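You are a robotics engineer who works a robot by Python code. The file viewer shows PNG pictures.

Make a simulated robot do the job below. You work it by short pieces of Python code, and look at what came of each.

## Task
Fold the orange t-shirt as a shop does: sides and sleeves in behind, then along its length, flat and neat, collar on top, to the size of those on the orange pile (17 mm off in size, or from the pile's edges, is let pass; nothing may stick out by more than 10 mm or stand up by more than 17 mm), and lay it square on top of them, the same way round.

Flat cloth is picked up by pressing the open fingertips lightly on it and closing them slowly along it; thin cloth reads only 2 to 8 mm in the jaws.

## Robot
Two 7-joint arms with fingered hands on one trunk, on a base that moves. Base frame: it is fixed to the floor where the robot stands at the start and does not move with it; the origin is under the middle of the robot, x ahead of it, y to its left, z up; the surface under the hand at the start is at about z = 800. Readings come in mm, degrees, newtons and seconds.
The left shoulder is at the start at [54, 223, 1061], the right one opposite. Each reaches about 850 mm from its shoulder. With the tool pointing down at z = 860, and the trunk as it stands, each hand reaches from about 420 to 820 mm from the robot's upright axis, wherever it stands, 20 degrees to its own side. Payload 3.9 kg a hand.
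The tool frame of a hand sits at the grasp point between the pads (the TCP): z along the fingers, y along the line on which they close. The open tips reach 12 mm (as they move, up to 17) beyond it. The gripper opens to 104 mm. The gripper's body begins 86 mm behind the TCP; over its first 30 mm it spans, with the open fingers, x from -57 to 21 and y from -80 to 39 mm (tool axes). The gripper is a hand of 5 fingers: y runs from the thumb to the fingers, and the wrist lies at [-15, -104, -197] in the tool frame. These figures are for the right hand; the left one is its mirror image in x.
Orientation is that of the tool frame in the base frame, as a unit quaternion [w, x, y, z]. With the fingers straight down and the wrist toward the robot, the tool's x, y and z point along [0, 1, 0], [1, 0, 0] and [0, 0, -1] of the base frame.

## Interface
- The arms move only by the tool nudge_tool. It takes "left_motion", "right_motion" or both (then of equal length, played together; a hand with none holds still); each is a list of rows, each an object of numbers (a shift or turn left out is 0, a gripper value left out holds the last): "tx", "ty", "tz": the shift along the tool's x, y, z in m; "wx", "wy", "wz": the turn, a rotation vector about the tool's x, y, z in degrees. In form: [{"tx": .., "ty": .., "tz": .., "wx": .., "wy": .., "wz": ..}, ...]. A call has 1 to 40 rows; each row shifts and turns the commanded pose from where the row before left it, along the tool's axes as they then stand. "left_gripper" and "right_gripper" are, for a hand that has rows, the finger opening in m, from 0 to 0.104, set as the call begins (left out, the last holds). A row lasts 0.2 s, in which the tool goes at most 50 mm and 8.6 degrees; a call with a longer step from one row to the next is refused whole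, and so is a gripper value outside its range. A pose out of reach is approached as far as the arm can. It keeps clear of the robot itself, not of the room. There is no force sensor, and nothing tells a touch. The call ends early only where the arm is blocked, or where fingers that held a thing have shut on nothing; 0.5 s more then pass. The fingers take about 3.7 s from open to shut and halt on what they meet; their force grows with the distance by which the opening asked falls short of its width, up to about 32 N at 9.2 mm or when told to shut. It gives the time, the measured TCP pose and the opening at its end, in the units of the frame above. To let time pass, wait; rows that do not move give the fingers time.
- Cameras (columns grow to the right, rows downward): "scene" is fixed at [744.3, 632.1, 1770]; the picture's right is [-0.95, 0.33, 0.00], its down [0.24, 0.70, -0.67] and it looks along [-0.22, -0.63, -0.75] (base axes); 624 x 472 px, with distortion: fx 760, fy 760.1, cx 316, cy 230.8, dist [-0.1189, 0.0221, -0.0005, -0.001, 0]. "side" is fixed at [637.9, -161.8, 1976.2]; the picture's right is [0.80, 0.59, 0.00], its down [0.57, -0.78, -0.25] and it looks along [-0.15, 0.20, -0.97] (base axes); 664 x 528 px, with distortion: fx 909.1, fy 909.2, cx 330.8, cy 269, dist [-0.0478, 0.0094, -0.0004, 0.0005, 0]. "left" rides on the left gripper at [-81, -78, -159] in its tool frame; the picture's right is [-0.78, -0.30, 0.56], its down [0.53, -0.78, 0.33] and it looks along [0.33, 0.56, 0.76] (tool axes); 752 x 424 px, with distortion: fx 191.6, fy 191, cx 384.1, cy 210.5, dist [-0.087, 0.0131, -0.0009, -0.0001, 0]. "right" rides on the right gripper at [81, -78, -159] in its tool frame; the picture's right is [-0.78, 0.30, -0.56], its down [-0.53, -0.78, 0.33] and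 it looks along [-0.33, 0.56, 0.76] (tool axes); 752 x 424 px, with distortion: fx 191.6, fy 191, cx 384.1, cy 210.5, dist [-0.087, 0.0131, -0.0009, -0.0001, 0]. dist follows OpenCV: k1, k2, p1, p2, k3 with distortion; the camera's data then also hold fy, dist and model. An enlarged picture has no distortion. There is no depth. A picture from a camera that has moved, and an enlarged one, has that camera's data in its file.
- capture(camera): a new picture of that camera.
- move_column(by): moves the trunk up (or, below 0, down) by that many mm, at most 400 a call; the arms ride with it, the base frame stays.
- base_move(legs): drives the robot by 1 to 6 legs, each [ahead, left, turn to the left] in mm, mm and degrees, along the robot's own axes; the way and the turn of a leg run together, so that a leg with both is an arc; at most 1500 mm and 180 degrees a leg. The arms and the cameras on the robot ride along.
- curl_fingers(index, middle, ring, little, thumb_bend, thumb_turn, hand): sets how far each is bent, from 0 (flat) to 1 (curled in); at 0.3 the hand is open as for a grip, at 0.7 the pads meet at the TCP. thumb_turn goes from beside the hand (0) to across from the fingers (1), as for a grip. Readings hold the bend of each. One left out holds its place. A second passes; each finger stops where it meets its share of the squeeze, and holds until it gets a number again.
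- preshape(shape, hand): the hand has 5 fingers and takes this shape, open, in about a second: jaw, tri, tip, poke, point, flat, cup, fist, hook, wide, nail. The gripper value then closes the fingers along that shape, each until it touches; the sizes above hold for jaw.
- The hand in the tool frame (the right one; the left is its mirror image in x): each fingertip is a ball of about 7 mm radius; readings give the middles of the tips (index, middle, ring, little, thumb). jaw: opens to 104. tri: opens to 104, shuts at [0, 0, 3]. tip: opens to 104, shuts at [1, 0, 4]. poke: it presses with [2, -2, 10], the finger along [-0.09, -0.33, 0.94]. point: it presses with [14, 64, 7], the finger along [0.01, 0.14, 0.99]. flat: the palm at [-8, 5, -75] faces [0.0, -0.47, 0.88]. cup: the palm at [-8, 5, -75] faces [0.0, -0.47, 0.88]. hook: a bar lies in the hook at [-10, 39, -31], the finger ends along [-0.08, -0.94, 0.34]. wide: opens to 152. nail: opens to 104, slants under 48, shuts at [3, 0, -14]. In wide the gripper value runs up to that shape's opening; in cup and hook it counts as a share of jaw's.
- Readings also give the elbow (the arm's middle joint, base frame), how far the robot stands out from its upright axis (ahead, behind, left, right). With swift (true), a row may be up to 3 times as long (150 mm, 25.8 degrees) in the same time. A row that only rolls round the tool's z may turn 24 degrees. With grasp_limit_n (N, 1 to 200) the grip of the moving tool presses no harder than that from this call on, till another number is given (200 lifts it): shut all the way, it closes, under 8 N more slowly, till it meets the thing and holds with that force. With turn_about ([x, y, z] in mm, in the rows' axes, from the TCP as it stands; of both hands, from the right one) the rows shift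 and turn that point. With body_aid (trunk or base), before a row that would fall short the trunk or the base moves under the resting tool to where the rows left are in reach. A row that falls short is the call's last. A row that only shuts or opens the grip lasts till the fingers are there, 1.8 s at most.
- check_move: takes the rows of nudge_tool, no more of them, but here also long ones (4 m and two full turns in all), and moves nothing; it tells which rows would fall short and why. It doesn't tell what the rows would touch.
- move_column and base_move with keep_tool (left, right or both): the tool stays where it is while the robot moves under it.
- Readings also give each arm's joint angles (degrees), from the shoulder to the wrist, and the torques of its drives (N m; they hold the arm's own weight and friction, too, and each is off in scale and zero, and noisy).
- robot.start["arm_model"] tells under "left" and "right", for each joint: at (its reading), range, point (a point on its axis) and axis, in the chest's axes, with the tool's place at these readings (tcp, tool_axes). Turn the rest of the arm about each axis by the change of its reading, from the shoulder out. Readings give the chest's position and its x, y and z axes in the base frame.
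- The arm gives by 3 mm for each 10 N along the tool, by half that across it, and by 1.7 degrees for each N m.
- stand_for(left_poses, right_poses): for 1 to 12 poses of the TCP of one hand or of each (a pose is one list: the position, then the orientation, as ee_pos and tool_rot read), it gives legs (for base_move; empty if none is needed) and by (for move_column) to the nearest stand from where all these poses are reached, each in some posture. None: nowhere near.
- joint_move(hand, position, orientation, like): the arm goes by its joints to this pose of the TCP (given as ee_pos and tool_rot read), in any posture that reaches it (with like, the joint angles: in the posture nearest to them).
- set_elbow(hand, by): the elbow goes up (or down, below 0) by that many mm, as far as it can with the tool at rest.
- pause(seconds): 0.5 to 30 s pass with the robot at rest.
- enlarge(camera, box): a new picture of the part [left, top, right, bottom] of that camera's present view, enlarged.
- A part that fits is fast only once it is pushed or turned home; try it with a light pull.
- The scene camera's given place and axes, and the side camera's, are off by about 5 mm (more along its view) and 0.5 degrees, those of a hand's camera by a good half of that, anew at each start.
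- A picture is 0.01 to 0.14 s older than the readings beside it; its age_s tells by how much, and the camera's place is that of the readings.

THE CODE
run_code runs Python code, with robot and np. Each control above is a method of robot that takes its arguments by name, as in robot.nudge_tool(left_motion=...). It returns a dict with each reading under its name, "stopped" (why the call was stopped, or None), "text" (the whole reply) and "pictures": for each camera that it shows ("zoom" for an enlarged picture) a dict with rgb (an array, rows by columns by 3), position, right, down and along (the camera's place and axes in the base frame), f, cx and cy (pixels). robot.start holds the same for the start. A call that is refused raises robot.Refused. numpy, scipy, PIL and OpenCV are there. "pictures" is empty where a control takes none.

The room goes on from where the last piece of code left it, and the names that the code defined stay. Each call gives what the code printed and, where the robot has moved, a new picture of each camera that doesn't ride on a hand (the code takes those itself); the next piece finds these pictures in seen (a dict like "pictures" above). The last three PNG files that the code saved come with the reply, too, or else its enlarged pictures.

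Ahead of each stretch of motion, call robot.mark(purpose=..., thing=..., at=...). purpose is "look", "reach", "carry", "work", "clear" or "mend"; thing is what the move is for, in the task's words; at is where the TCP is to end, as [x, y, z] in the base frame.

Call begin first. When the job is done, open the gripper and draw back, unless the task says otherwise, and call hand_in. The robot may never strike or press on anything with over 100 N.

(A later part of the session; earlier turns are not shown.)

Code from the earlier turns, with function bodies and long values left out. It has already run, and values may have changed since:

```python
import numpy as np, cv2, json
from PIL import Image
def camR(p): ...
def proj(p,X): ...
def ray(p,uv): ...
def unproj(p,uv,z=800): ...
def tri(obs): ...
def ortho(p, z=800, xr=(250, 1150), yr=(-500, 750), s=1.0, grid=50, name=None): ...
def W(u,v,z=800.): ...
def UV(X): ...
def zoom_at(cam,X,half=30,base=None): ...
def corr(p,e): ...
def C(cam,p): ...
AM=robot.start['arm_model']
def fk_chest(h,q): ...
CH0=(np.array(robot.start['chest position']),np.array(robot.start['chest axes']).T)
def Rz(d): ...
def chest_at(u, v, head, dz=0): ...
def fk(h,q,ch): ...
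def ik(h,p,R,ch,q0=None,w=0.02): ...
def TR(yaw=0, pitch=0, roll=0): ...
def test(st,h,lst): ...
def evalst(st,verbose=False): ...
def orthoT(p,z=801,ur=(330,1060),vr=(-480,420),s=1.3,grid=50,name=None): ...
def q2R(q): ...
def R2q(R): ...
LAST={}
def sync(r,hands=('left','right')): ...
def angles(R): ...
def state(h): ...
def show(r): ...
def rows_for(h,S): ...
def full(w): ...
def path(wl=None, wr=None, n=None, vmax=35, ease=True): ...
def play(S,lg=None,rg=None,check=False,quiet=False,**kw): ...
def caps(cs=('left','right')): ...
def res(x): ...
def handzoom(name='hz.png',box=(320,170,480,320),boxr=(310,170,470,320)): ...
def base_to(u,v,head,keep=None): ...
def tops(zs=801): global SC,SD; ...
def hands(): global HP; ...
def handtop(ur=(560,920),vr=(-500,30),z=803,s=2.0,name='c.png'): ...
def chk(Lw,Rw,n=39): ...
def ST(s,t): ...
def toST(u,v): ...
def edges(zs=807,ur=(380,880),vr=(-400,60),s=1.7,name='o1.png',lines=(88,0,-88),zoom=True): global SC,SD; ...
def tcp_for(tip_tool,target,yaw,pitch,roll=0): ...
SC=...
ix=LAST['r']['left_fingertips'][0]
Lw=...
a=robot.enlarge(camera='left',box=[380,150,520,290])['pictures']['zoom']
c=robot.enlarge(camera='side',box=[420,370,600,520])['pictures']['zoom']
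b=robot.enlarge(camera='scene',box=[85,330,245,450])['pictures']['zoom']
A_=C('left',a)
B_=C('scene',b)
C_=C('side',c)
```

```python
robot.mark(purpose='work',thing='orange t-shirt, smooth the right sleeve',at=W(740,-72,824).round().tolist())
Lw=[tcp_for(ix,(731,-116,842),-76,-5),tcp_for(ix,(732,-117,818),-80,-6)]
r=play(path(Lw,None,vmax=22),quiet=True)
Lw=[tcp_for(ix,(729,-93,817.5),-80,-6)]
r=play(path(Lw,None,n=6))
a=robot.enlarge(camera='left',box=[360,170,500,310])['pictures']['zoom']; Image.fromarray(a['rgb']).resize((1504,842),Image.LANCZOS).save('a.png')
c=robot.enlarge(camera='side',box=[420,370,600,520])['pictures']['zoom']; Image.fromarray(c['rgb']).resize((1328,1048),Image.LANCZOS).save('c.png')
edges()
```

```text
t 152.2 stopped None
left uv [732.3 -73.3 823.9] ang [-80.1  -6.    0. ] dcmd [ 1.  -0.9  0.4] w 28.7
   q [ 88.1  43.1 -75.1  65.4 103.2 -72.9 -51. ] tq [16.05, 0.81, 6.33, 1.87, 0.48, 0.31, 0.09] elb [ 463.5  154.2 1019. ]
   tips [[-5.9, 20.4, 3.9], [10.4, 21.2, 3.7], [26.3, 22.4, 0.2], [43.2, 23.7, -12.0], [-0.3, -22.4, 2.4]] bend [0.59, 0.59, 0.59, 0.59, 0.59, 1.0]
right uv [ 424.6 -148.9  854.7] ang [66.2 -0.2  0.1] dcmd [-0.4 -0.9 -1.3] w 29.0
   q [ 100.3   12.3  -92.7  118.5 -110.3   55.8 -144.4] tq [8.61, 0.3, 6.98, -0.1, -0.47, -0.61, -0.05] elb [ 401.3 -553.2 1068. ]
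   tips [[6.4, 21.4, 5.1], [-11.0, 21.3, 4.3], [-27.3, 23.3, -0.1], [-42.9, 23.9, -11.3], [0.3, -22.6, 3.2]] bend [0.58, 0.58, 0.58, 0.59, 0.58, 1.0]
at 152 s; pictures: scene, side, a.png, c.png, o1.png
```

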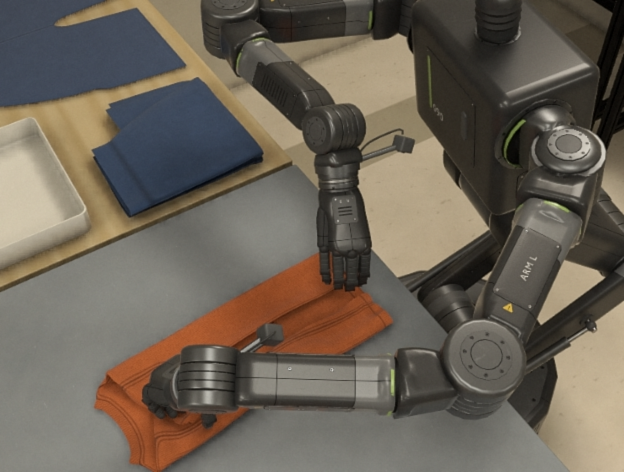

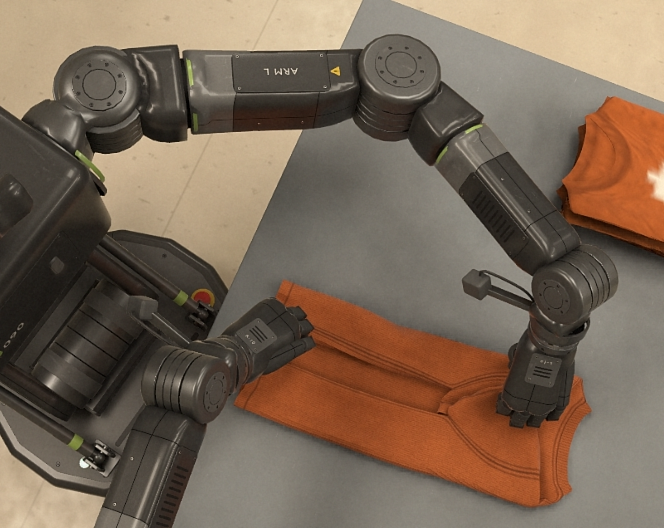

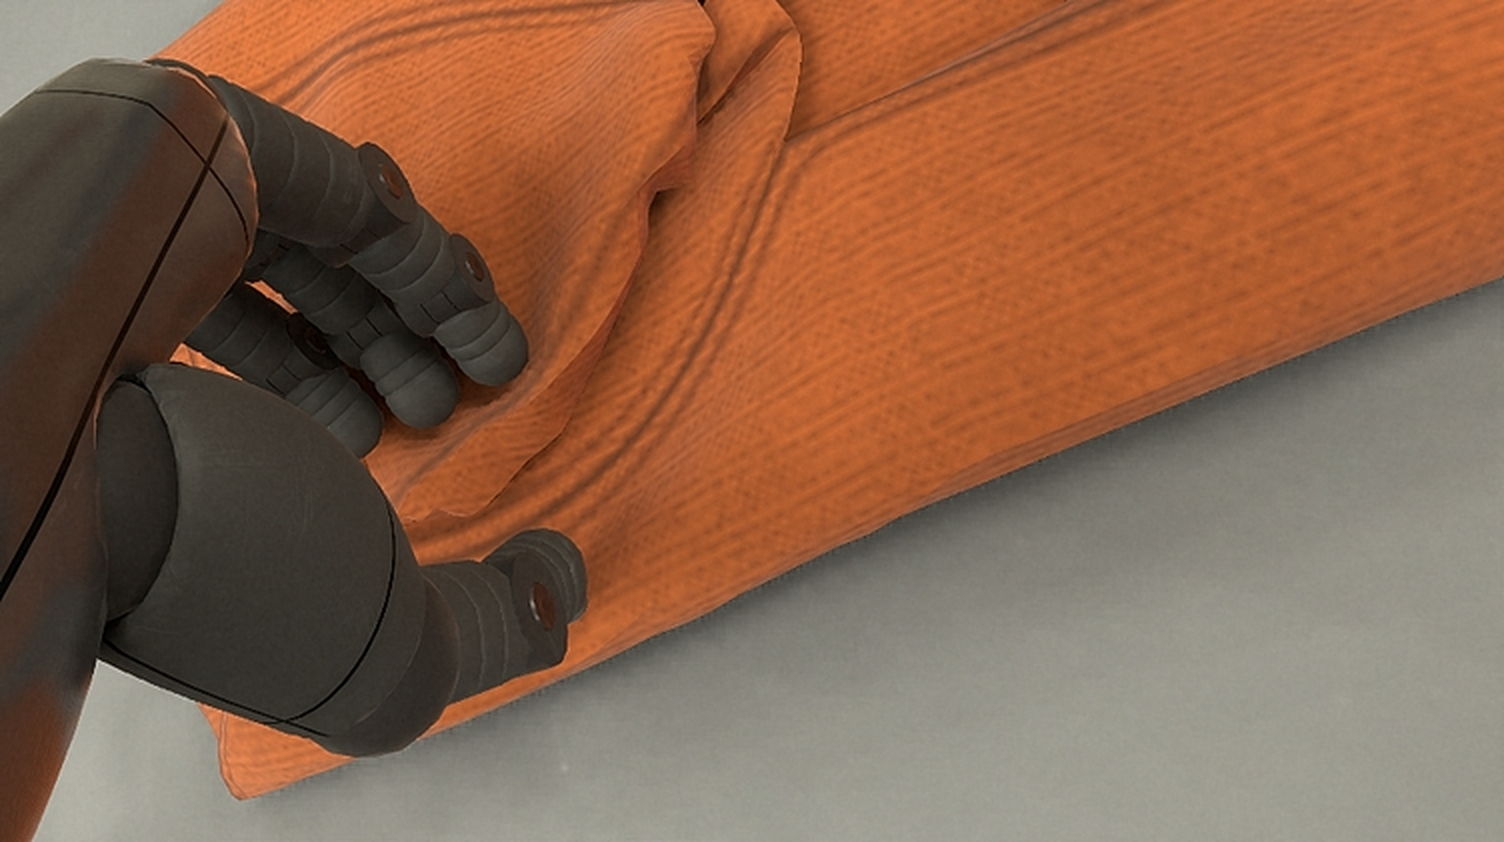

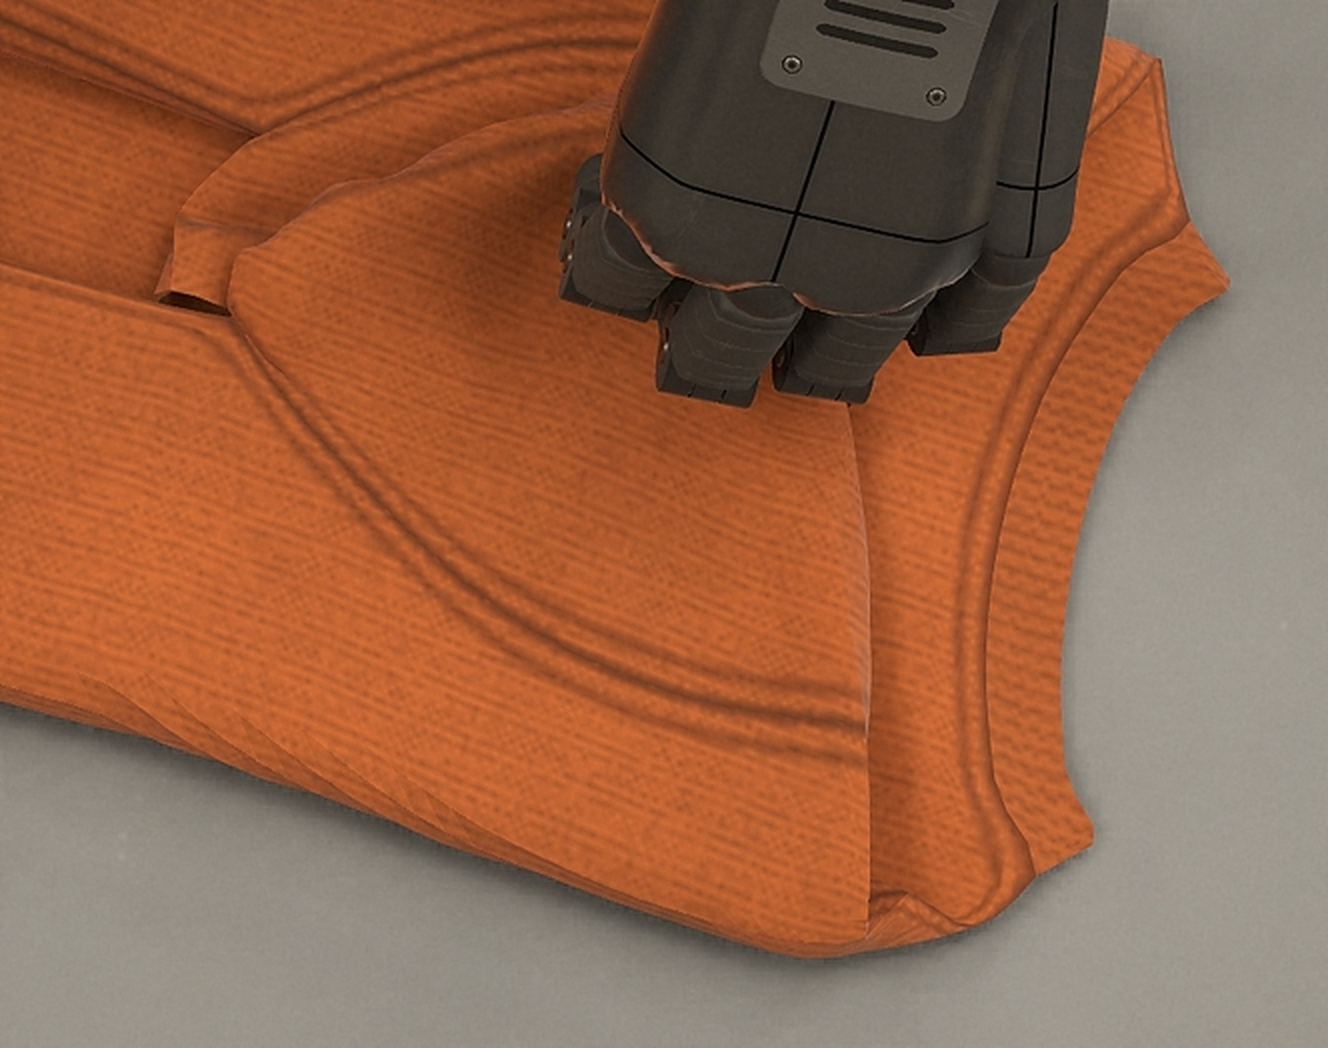

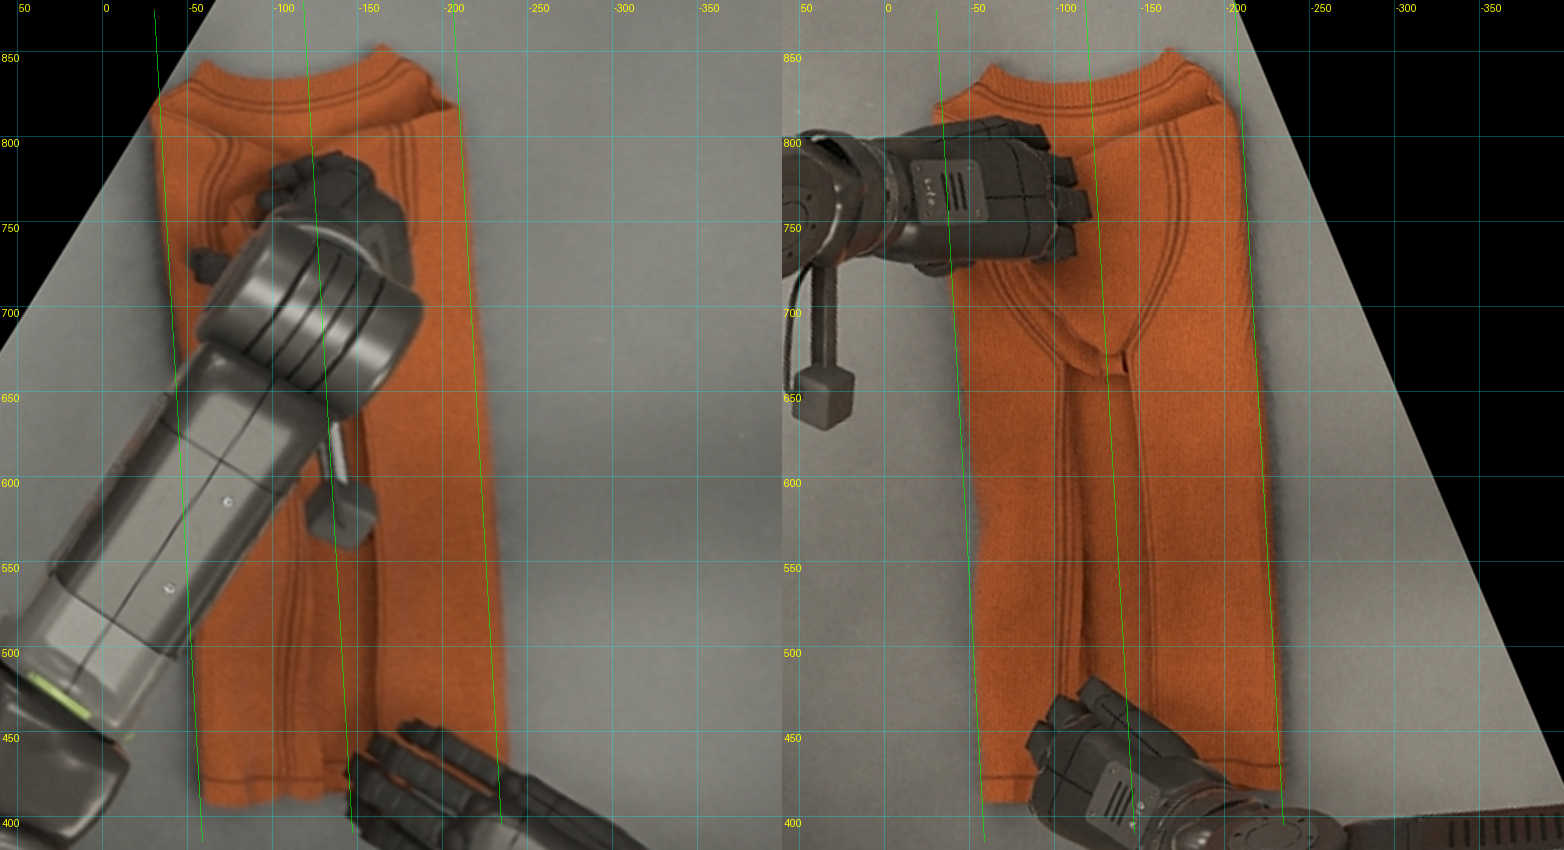

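```python
S0=C('scene',robot.start['pictures']['scene'])
I=orthoT(SC,z=0,ur=(-1400,600),vr=(-2000,200),s=0.5,grid=200,name='o1.png')
a=robot.enlarge(camera='scene',box=[380,0,624,260])['pictures']['zoom']; Image.fromarray(a['rgb']).resize((1248,942),Image.LANCZOS).save('a.png')
print(LAST['r']['stands out'],LAST['r']['trunk travel left (down, up)'])
for st in [(-190,-146,0),(-140,-146,0)]:
    print(st)
    test(st,'left',[(400,-75,830,-20,12),(345,-75,808,-20,48),(215,-80,935,-22,10),(380,-70,1000,-22,0),(565,-60,835,-22,-15)])
    test(st,'right',[(400,-220,830,20,12),(345,-220,808,20,48),(215,-225,935,22,10),(380,-215,1000,22,0),(570,-205,835,22,-15)])
```

```text
[680.0, 420.0, 500.0, 330.0] [-184.0, 208.0]
(-190, -146, 0)
left (400, -75, 830, -20, 12) err 0.0 [ 84.  37. -82. 104.  40. -60.  56.] elbow [130. 257. 994.]
left (345, -75, 808, -20, 48) err 0.0 [ 54.  45. -79. 120. -33. -52.  90.] elbow [ 41. 296. 892.]
left (215, -80, 935, -22, 10) err 0.0 [ 88.  40. -66. 140.  52. -93.  69.] elbow [ 124.  272. 1018.]
left (380, -70, 1000, -22, 0) err 0.0 [ 96.  29. -62.  95.  66. -89.  38.] elbow [ 160.  219. 1058.]
left (565, -60, 835, -22, -15) err 23.4 [ 96.  -6. -65.   7.  68. -63. -10.] elbow [ 188.   26. 1054.]
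right (400, -220, 830, 20, 12) err 0.0 [  88.   37.  -87.  104. -139.   58. -121.] elbow [ 132. -552. 1012.]
right (345, -220, 808, 20, 48) err 28.8 [  16.   23.  -22.  118. -161.   31. -169.] elbow [ -77. -489.  761.]
right (215, -225, 935, 22, 10) err 0.9 [  63.   27.  -39.  141. -138.  112. -131.] elbow [ 115. -506.  900.]
right (380, -215, 1000, 22, 0) err 0.0 [  82.   17.  -39.   95. -132.  105. -152.] elbow [ 173. -451.  985.]
right (570, -205, 835, 22, -15) err 37.6 [  99.    0.  -99.   26.  -90.   57. -169.] elbow [ 192. -350. 1059.]
(-140, -146, 0)
left (400, -75, 830, -20, 12) err 0.0 [ 83.  40. -82. 115.  36. -66.  62.] elbow [168. 273. 991.]
left (345, -75, 808, -20, 48) err 0.0 [ 56.  48. -88. 128. -38. -61.  94.] elbow [ 87. 307. 904.]
left (215, -80, 935, -22, 10) err 26.2 [  92.   35.  -65.  141.   62. -101.   74.] elbow [ 193.  249. 1035.]
left (380, -70, 1000, -22, 0) err 0.0 [ 97.  32. -62. 106.  68. -92.  46.] elbow [ 200.  238. 1060.]
left (565, -60, 835, -22, -15) err 0.1 [ 92.   3. -67.  30.  66. -73.   2.] elbow [ 241.   78. 1032.]
right (400, -220, 830, 20, 12) err 0.0 [  87.   41.  -88.  115. -143.   63. -115.] elbow [ 169. -569. 1010.]
right (345, -220, 808, 20, 48) err 34.0 [   8.   24.  -20.  126. -161.   32. -169.] elbow [ -70. -499.  760.]
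right (215, -225, 935, 22, 10) err 29.5 [  77.   30.  -49.  141. -122.  112. -116.] elbow [ 189. -520.  967.]
right (380, -215, 1000, 22, 0) err 0.0 [  87.   25.  -48.  106. -121.  102. -139.] elbow [ 213. -496. 1012.]
right (570, -205, 835, 22, -15) err 10.6 [  99.    4.  -95.   34.  -91.   64. -169.] elbow [ 242. -370. 1062.]
at 152 s; pictures: o1.png, a.png
```

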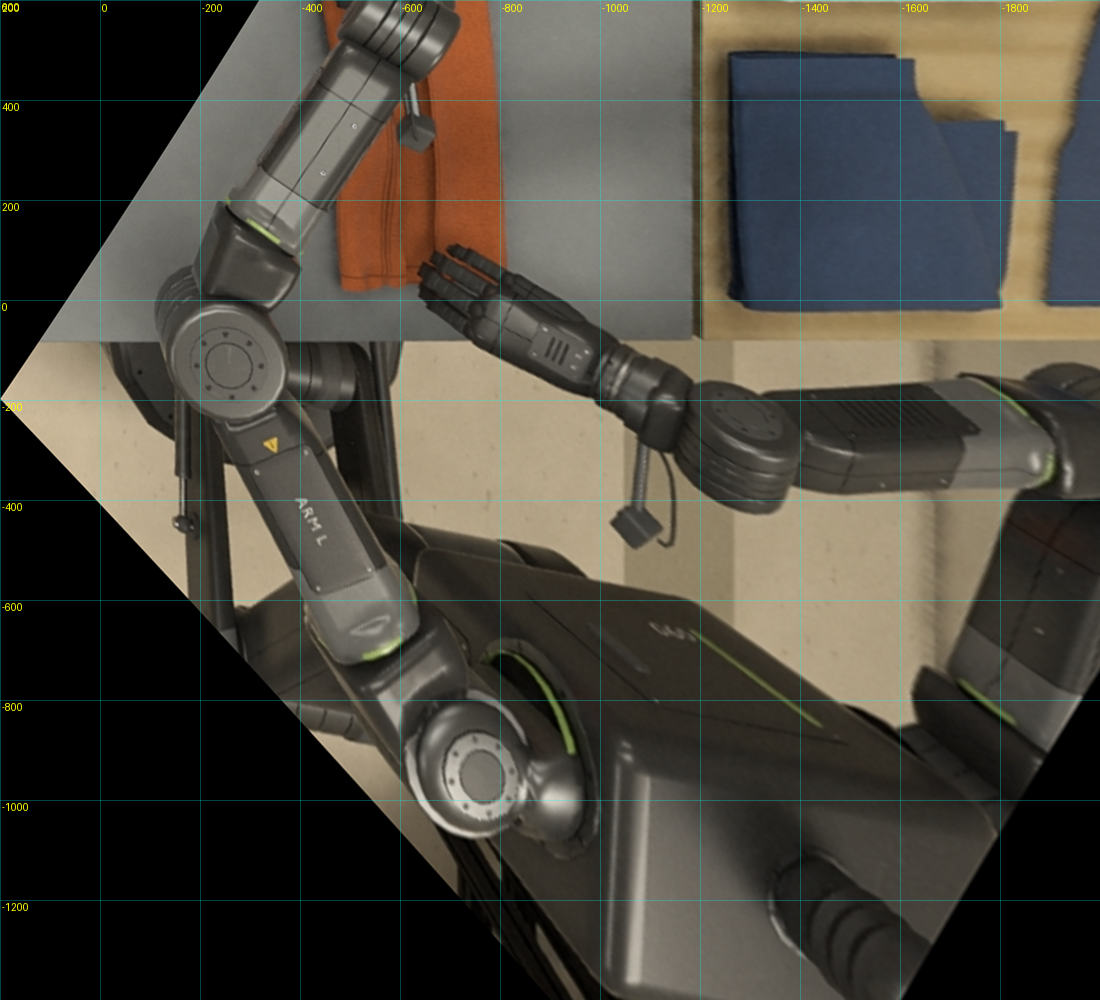

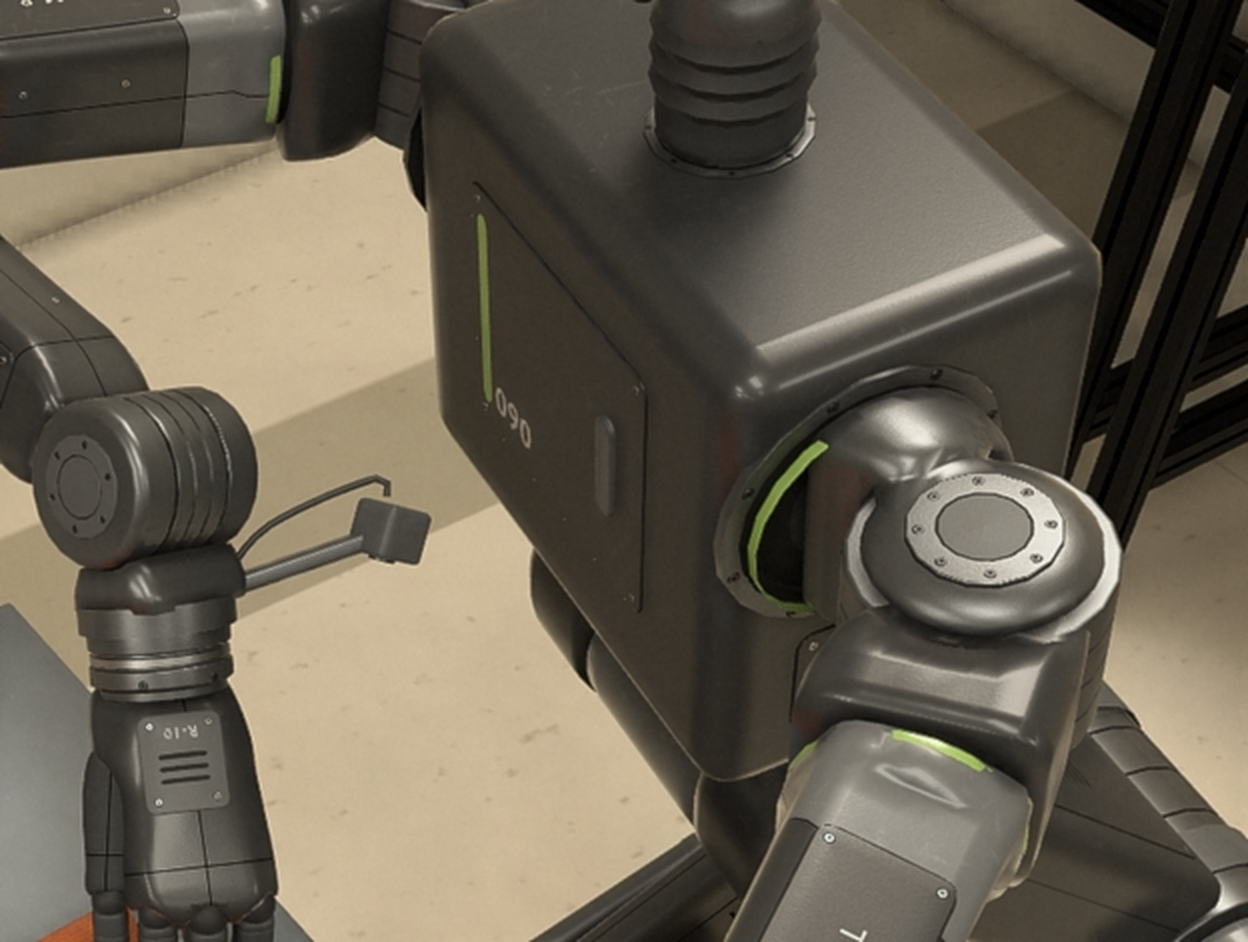

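```python
A_=C('scene',a)
for pt in [(1125,545),(1150,490),(1248,445),(1075,455),(1248,75)]:
    print(pt,[UV(unproj(A_,(pt[0]/2,pt[1]/2),z)).round().tolist() for z in (0,100,250)])
Image.fromarray(robot.start['pictures']['scene']['rgb'][0:200,380:624]).resize((1220,1000),Image.LANCZOS).save('b.png')
for st in [(-150,-146,0)]:
  for yaw in (15,25,35):
    for pt in (20,28,35,42):
        ch=chest_at(*st); q0=[88,40,-88,115,-140,60,-118]
        q,e=ik('right',W(345,-220,808),TR(yaw,pt),ch,q0); print(yaw,pt,'err %.1f'%e,np.round(q),np.round(UV(fk('right',q,ch)[2][3])))
```

```text
(1125, 545) [[-1050.0, -668.0, 0.0], [-942.0, -605.0, 100.0], [-779.0, -511.0, 250.0]]
(1150, 490) [[-1134.0, -712.0, 0.0], [-1020.0, -647.0, 100.0], [-850.0, -549.0, 250.0]]
(1248, 445) [[-1271.0, -708.0, 0.0], [-1150.0, -643.0, 100.0], [-969.0, -545.0, 250.0]]
(1075, 455) [[-1110.0, -791.0, 0.0], [-998.0, -721.0, 100.0], [-830.0, -616.0, 250.0]]
(1248, 75) [[-1801.0, -1177.0, 0.0], [-1650.0, -1085.0, 100.0], [-1423.0, -948.0, 250.0]]
15 20 err 5.8 [ 105.   37. -117.  127. -161.   66.  -80.] [ 174. -554. 1079.]
15 28 err 25.8 [ 127.   13. -144.  127. -161.   69.  -44.] [ 196. -434. 1197.]
15 35 err 37.7 [  16.   19.  -19.  127. -161.   56. -169.] [ -38. -467.  754.]
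15 42 err 41.7 [  12.   21.  -18.  127. -161.   44. -169.] [ -60. -479.  754.]
25 20 err 0.1 [  70.   47.  -79.  126. -161.   61. -116.] [ 115. -594.  949.]
25 28 err 9.4 [  22.   20.  -23.  127. -161.   64. -169.] [  -8. -473.  762.]
25 35 err 13.2 [  17.   22.  -22.  127. -161.   53. -169.] [ -32. -487.  762.]
25 42 err 17.2 [  14.   25.  -22.  126. -161.   40. -169.] [ -53. -499.  763.]
35 20 err 0.0 [  80.   51.  -89.  124. -155.   46. -120.] [ 114. -610.  989.]
35 28 err 0.1 [  51.   49.  -61.  125. -161.   45. -134.] [  64. -606.  899.]
35 35 err 0.1 [  29.   41.  -39.  125. -161.   41. -152.] [   8. -573.  826.]
35 42 err 0.1 [  19.   35.  -31.  124. -161.   33. -162.] [ -30. -550.  796.]
at 152 s; pictures: b.png
```

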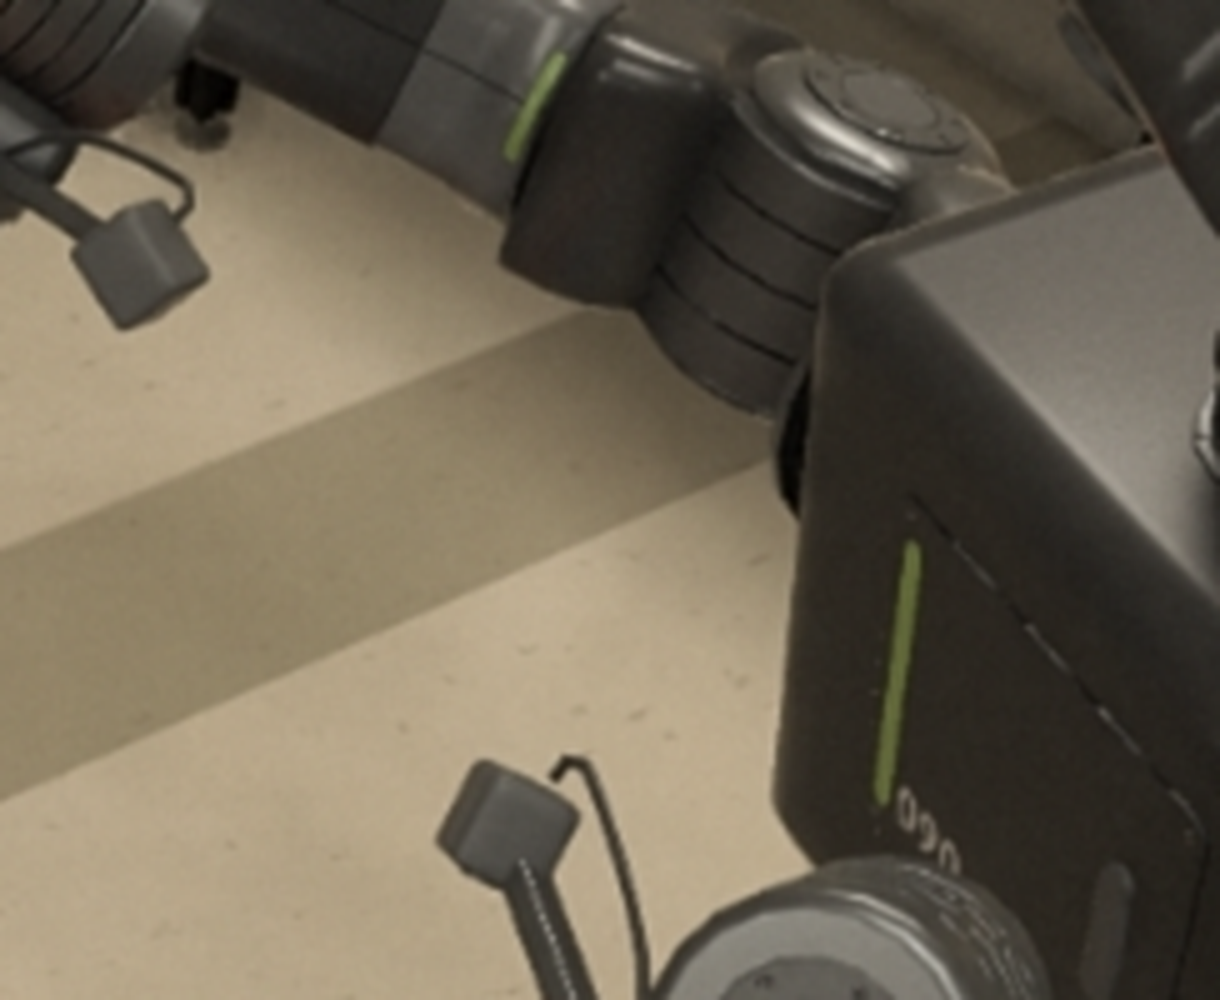

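```python
def pose(w): w=full(w); return [*W(*w[:3]).tolist(),*R2q(TR(*w[3:]))]
def standq(L,R_):
    r=robot.stand_for(left_poses=[pose(w) for w in L],right_poses=[pose(w) for w in R_]); 
    print({k:r[k] for k in r if k in('legs','by')},r['text'][:300])
    x,y,hd=LAST['r']['robot x, y, heading']
    for l in (r.get('legs') or []):
        d=Rz(hd)@np.array([l[0],l[1],0]); x+=d[0]; y+=d[1]; hd+=l[2]
    print('-> stand',UV(np.array([x,y,0.])),hd-13.2)
standq([(915,322,885,-20,0),(720,322,1090,-20,0)],[(915,182,885,20,0),(720,182,1090,20,0)])
standq([(915,322,885,-20,-15),(720,322,1090,-20,0)],[(915,182,885,20,-15),(720,182,1090,20,0)])
print(UV(TR(0,0,15)@np.array([0,0,-100.])))
for dz in (0,-100,-180):
  for yaw,pt in ((20,25),(20,35),(28,25),(28,35)):
        ch=chest_at(-150,-146,0,dz); q0=[88,40,-88,115,-140,60,-118]
        q,e=ik('right',W(345,-220,808),TR(yaw,pt),ch,q0); print(dz,yaw,pt,'err %.1f'%e,np.round(q),np.round(UV(fk('right',q,ch)[2][3])))
```

```text
{'legs': [[150.0, 300.0, 0.0], [0.0, 0.0, 15.0]], 'by': 0.0} legs: [[150.0, 300.0, 0.0], [0.0, 0.0, 15.0]]
by: 0.0
-> stand [289.8  54.3   0. ] 3.900000000000002
{'legs': [[225.0, 975.0, 0.0], [0.0, 0.0, -30.0]], 'by': -100.0} legs: [[225.0, 975.0, 0.0], [0.0, 0.0, -30.0]]
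by: -100.0
-> stand [493.3 702.2   0. ] -41.099999999999994
[ -0.  -25.9  96.6]
0 20 25 err 17.5 [  50.   41.  -56.  126. -161.   66. -130.] [  82. -573.  876.]
0 20 35 err 25.4 [  17.   20.  -20.  127. -161.   54. -169.] [ -35. -477.  757.]
0 28 25 err 0.7 [  31.   30.  -34.  127. -161.   64. -156.] [  27. -524.  799.]
0 28 35 err 5.9 [  18.   24.  -24.  127. -161.   51. -169.] [ -30. -493.  765.]
-100 20 25 err 0.0 [  89.   47.  -83.  133. -154.   71. -106.] [ 139. -594.  921.]
-100 20 35 err 14.9 [  57.   42.  -51.  135. -161.   71. -127.] [ 100. -578.  802.]
-100 28 25 err 0.0 [  89.   51.  -83.  131. -149.   59. -114.] [ 123. -611.  925.]
-100 28 35 err 0.2 [  49.   43.  -45.  135. -161.   62. -136.] [  76. -580.  778.]
-180 20 25 err 0.0 [ 100.   46.  -78.  132. -138.   74. -110.] [ 145. -591.  892.]
-180 20 35 err 0.0 [  94.   48.  -78.  137. -154.   73. -105.] [ 136. -600.  864.]
-180 28 25 err 0.0 [ 100.   50.  -78.  130. -133.   63. -118.] [ 129. -608.  890.]
-180 28 35 err 0.0 [  93.   53.  -77.  135. -150.   59. -112.] [ 115. -620.  864.]
at 152 s; pictures: scene, side
```

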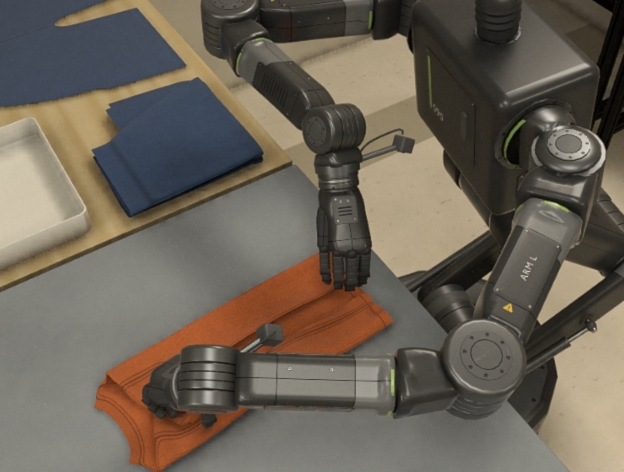

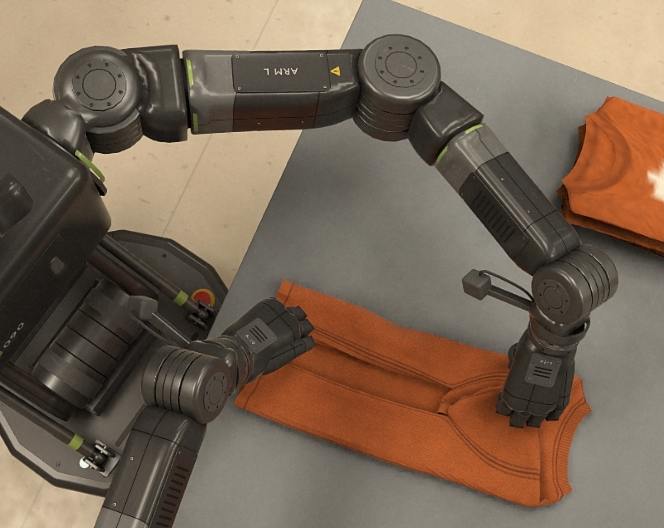

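```python
edges(ur=(330,920),vr=(-400,100),s=1.5)
hands()
Image.fromarray(np.hstack([np.array(Image.fromarray(SC['rgb']).resize((936,708))),np.array(Image.fromarray(SD['rgb']).resize((890,708)))])).save('both.png')
```

```text
at 152 s; pictures: o1.png, h.png, both.png
```

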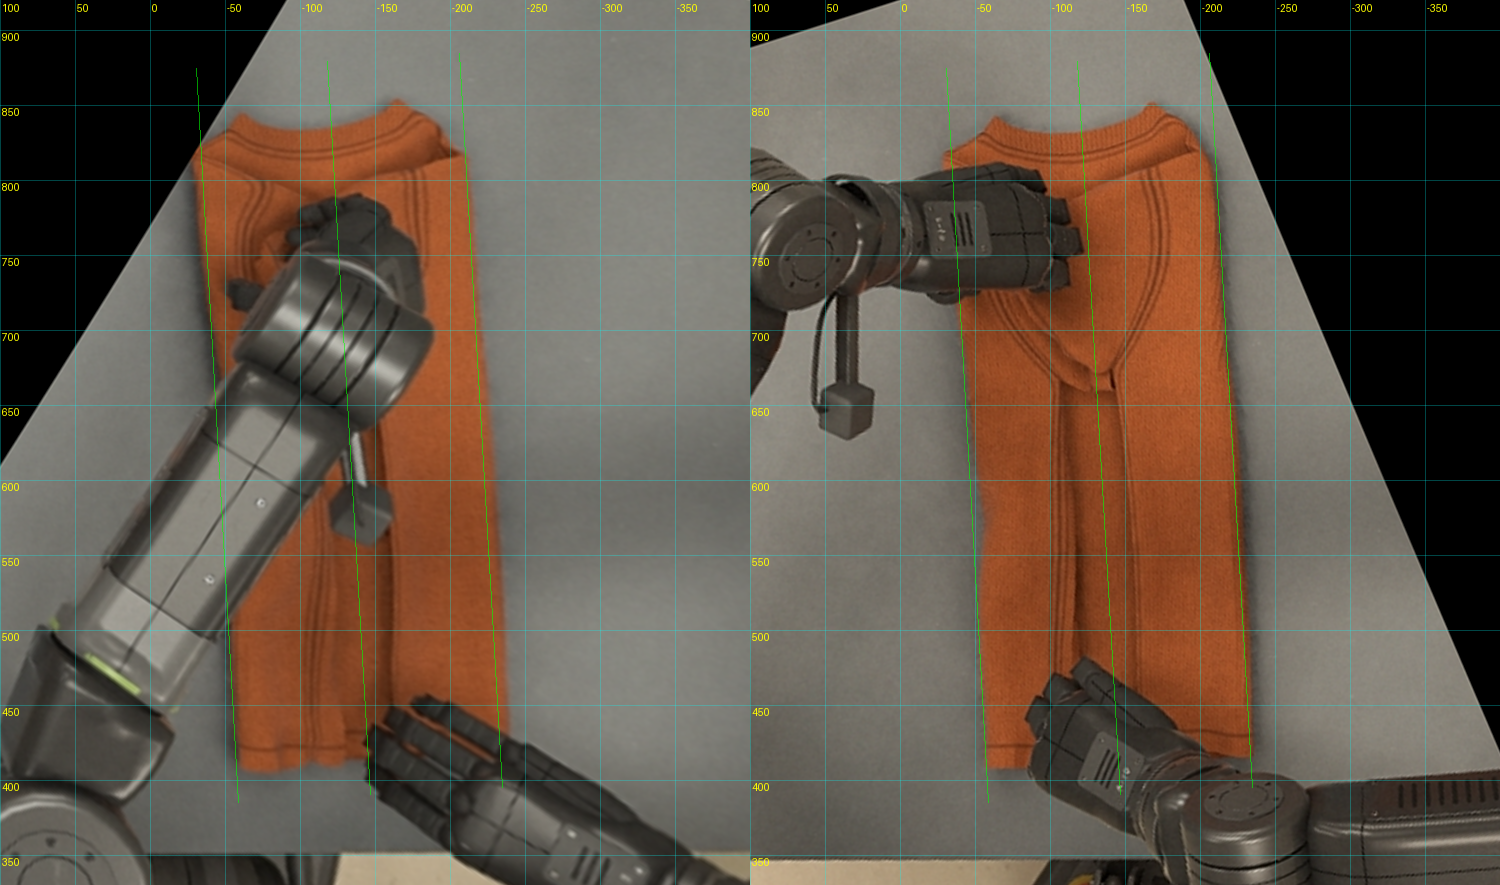

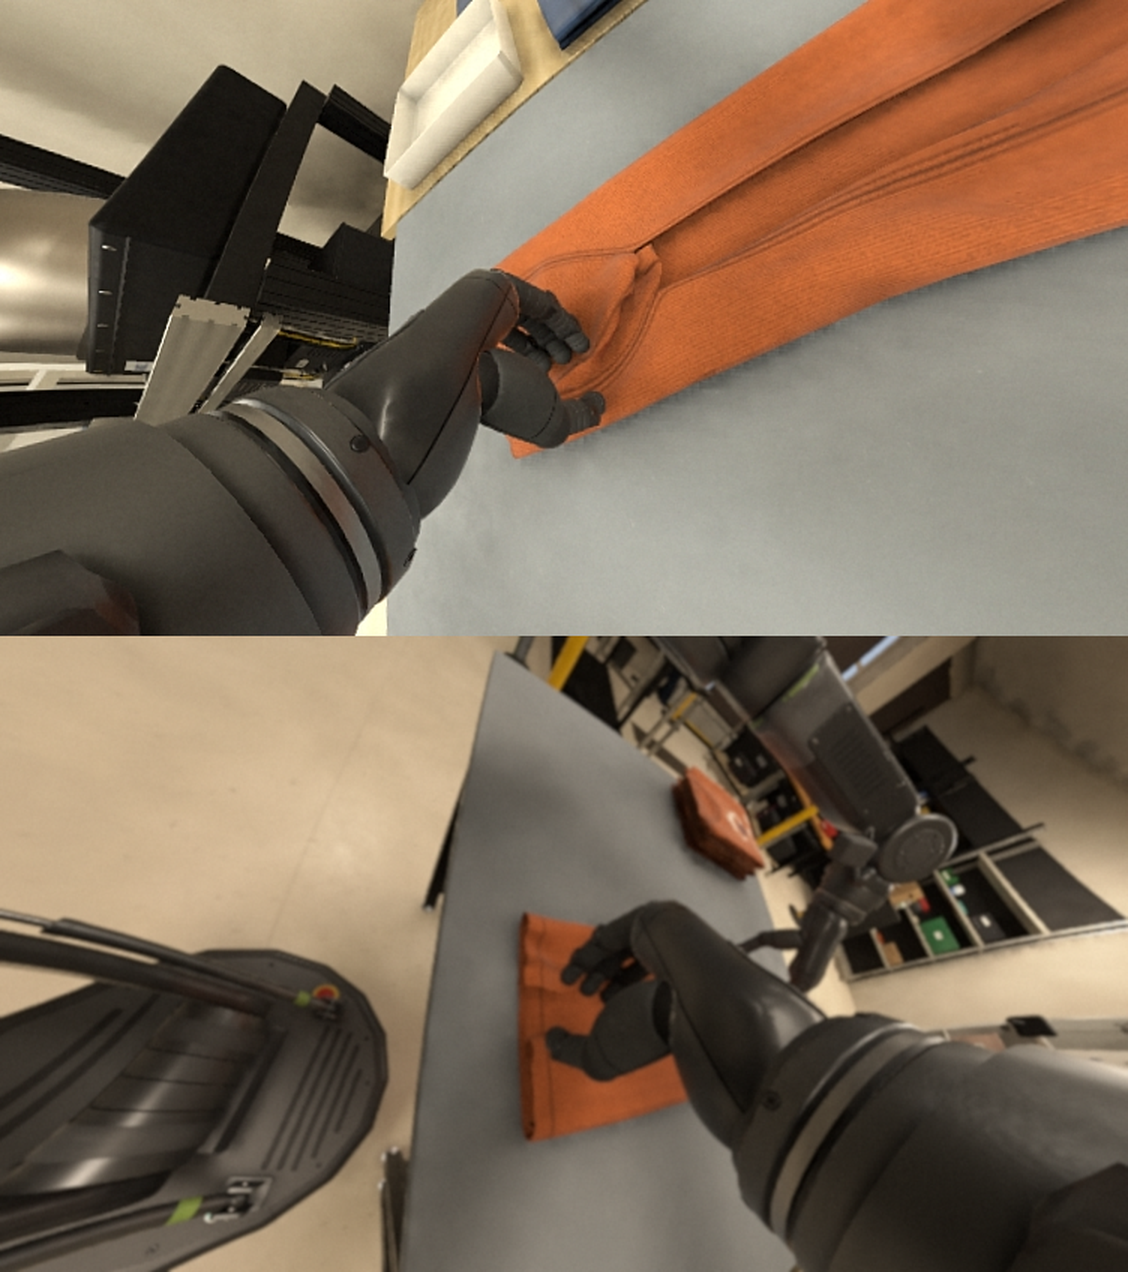

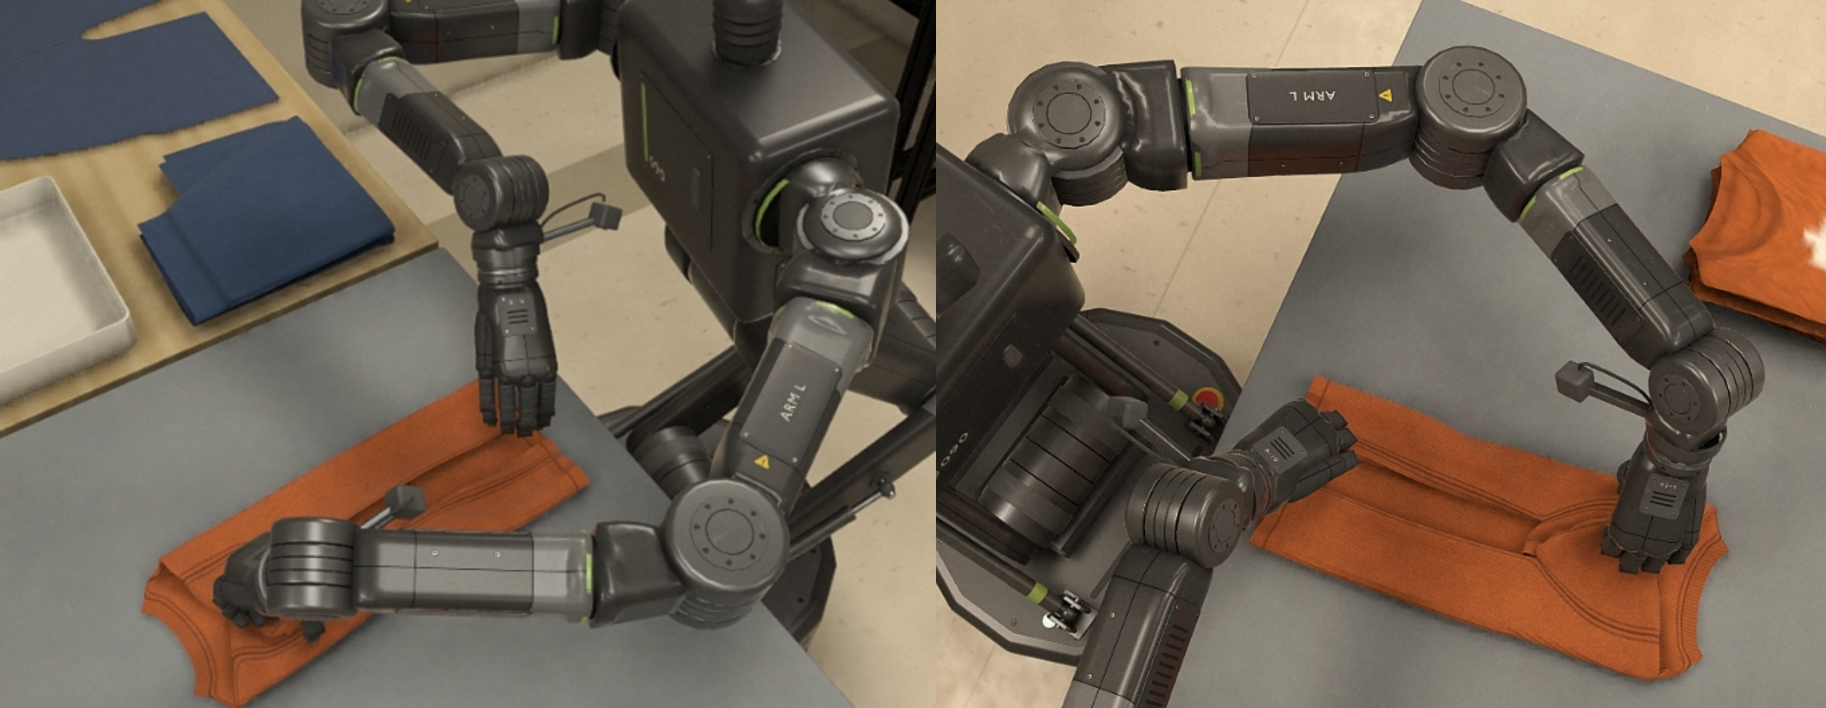

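```python
for h in AM: print(h,AM[h]['range'],AM[h]['at'])
print(CH0)
def camsep(yaw,pitch,roll,half=69):
    c=UV(TR(yaw,pitch,roll)@np.array([81,-78,-159.])); return 2*(half-c[1]),c
for o in [(20,0,0),(10,0,10),(10,25,10),(10,-15,10),(10,-15,15),(0,0,15),(15,35,5),(15,35,0)]: print(o,camsep(*o))
for st in [(-190,-127,0,0),(-190,-127,0,-100),(-240,-127,0,-100),(-240,-127,0,-180)]:
    print(st)
    test(st,'right',[(440,-215,815,15,5,10),(350,-196,815,15,20,10),(350,-196,805,15,30,10),(350,-196,805,15,40,10),(210,-196,965,15,25,10),(380,-196,1000,15,5,10),(515,-196,835,15,-10,10)])
```

```text
left [[-66.0, 170.0], [-23.0, 147.0], [-147.0, 147.0], [2.0, 144.0], [-164.0, 164.0], [-115.0, 115.0], [-172.0, 172.0]] [109.69, 54.63, -67.11, 119.7, 77.65, -98.17, 61.2]
right [[-66.0, 170.0], [-23.0, 147.0], [-147.0, 147.0], [2.0, 144.0], [-164.0, 164.0], [-115.0, 115.0], [-172.0, 172.0]] [114.09, 51.75, -72.57, 122.72, -101.18, 97.16, -111.75]
(array([  16. ,    0.1, 1066.8]), array([[ 1. ,  0. ,  0.2],
       [ 0. ,  1. ,  0. ],
       [-0.2, -0. ,  1. ]]))
(20, 0, 0) (np.float64(39.124937791487156), array([-101. ,   49.4,  159. ]))
(10, 0, 10) (np.float64(62.355216221163886), array([-85.9,  37.8, 170.6]))
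(10, 25, 10) (np.float64(84.86411339813229), array([-149.7,   26.6,  121.7]))
(10, -15, 10) (np.float64(46.09298144689404), array([-39.8,  46. , 185. ]))
(10, -15, 15) (np.float64(75.42799177177898), array([-36.1,  31.3, 188.8]))
(0, 0, 15) (np.float64(63.82447248377255), array([-78. ,  37.1, 174.5]))
(15, 35, 5) (np.float64(91.08479922932324), array([-170.7,   23.5,   90.8]))
(15, 35, 0) (np.float64(61.80180828984875), array([-170.8,   38.1,   85.5]))
(-190, -127, 0, 0)
right (440, -215, 815, 15, 5, 10) err 0.0 [  87.   35.  -84.   88. -122.   51. -131.] elbow [ 138. -522. 1005.]
right (350, -196, 815, 15, 20, 10) err 0.0 [  72.   44.  -77.  118. -158.   56. -108.] elbow [  87. -565.  952.]
right (350, -196, 805, 15, 30, 10) err 8.7 [  23.   12.  -18.  118. -161.   59. -169.] elbow [ -41. -412.  754.]
right (350, -196, 805, 15, 40, 10) err 11.8 [  18.   16.  -19.  118. -161.   42. -169.] elbow [ -68. -433.  751.]
right (210, -196, 965, 15, 25, 10) err 33.0 [  58.   19.  -29.  141. -144.  112. -133.] elbow [ 113. -447.  871.]
right (380, -196, 1000, 15, 5, 10) err 0.0 [  74.   14.  -28.  100. -139.  105. -148.] elbow [ 161. -419.  941.]
right (515, -196, 835, 15, -10, 10) err 0.0 [  81.    4.  -38.   41. -136.   77. -169.] elbow [ 181. -359.  977.]
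(-190, -127, 0, -100)
right (440, -215, 815, 15, 5, 10) err 0.0 [  95.   35.  -79.   89. -114.   61. -135.] elbow [ 143. -522.  949.]
right (350, -196, 815, 15, 20, 10) err 0.0 [  86.   45.  -75.  121. -141.   63. -112.] elbow [ 104. -567.  910.]
right (350, -196, 805, 15, 30, 10) err 0.0 [  78.   47.  -74.  125. -160.   59. -106.] elbow [  87. -577.  881.]
right (350, -196, 805, 15, 40, 10) err 8.6 [  28.   10.  -15.  126. -161.   63. -169.] elbow [ -11. -401.  662.]
right (210, -196, 965, 15, 25, 10) err 6.2 [  83.   27.  -33.  141. -127.  112. -115.] elbow [ 154. -489.  896.]
right (380, -196, 1000, 15, 5, 10) err 0.0 [  94.   18.  -37.   90. -124.  103. -141.] elbow [ 179. -442.  949.]
right (515, -196, 835, 15, -10, 10) err 0.0 [  93.    4.  -44.   38. -127.   83. -167.] elbow [ 191. -361.  944.]
(-240, -127, 0, -100)
right (440, -215, 815, 15, 5, 10) err 0.0 [  96.   29.  -78.   74. -110.   59. -144.] elbow [ 110. -490.  949.]
right (350, -196, 815, 15, 20, 10) err 0.0 [  85.   41.  -73.  110. -139.   59. -119.] elbow [  68. -550.  904.]
right (350, -196, 805, 15, 30, 10) err 0.0 [  77.   43.  -71.  114. -156.   53. -112.] elbow [  50. -560.  873.]
right (350, -196, 805, 15, 40, 10) err 4.7 [  34.   10.  -16.  116. -161.   59. -169.] elbow [ -29. -400.  678.]
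right (210, -196, 965, 15, 25, 10) err 0.0 [  73.   19.  -26.  135. -139.  112. -132.] elbow [ 103. -448.  842.]
right (380, -196, 1000, 15, 5, 10) err 0.0 [  92.   10.  -29.   77. -136.  103. -154.] elbow [ 138. -397.  941.]
right (515, -196, 835, 15, -10, 10) err 20.4 [ 104.    2.  -83.   22.  -91.   65. -169.] elbow [ 140. -343.  996.]
(-240, -127, 0, -180)
right (440, -215, 815, 15, 5, 10) err 0.0 [ 103.   27.  -74.   71. -105.   66. -147.] elbow [ 114. -480.  907.]
right (350, -196, 815, 15, 20, 10) err 0.0 [  95.   40.  -71.  108. -128.   64. -122.] elbow [  77. -546.  870.]
right (350, -196, 805, 15, 30, 10) err 0.0 [  88.   43.  -70.  114. -143.   59. -116.] elbow [  64. -559.  841.]
right (350, -196, 805, 15, 40, 10) err 0.0 [  81.   45.  -68.  119. -160.   54. -110.] elbow [  51. -567.  813.]
right (210, -196, 965, 15, 25, 10) err 0.0 [ 111.   41.  -55.  125. -112.   88. -112.] elbow [  64. -552.  946.]
right (380, -196, 1000, 15, 5, 10) err 0.0 [ 116.   19.  -59.   64. -106.   90. -148.] elbow [ 112. -438.  987.]
right (515, -196, 835, 15, -10, 10) err 28.0 [ 111.    1.  -82.   20.  -90.   70. -169.] elbow [ 134. -337.  955.]
at 152 s; pictures: none, as the robot has not moved
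```

```python
Lw=[(732,-73,852,-78,-5,0),(715,-85,878,-50,0,-5),(700,-110,880,-26,3,-10)]
Rw=[(427,-155,858,62,0,0),(438,-185,862,42,0,4),(445,-210,862,25,0,8)]
ok=chk(Lw,Rw)
test((-200,-127,0,0),'right',[(445,-210,862,25,0,8)])
test((-200,-127,0,-150),'right',[(445,-210,862,25,0,8)])
```

```text
every row is in reach
right (445, -210, 862, 25, 0, 8) err 0.0 [  91.   30.  -78.   77. -106.   59. -154.] elbow [ 146. -496. 1026.]
right (445, -210, 862, 25, 0, 8) err 0.0 [ 104.   26.  -71.   71.  -98.   74. -158.] elbow [ 154. -477.  946.]
at 152 s; pictures: scene, side
```

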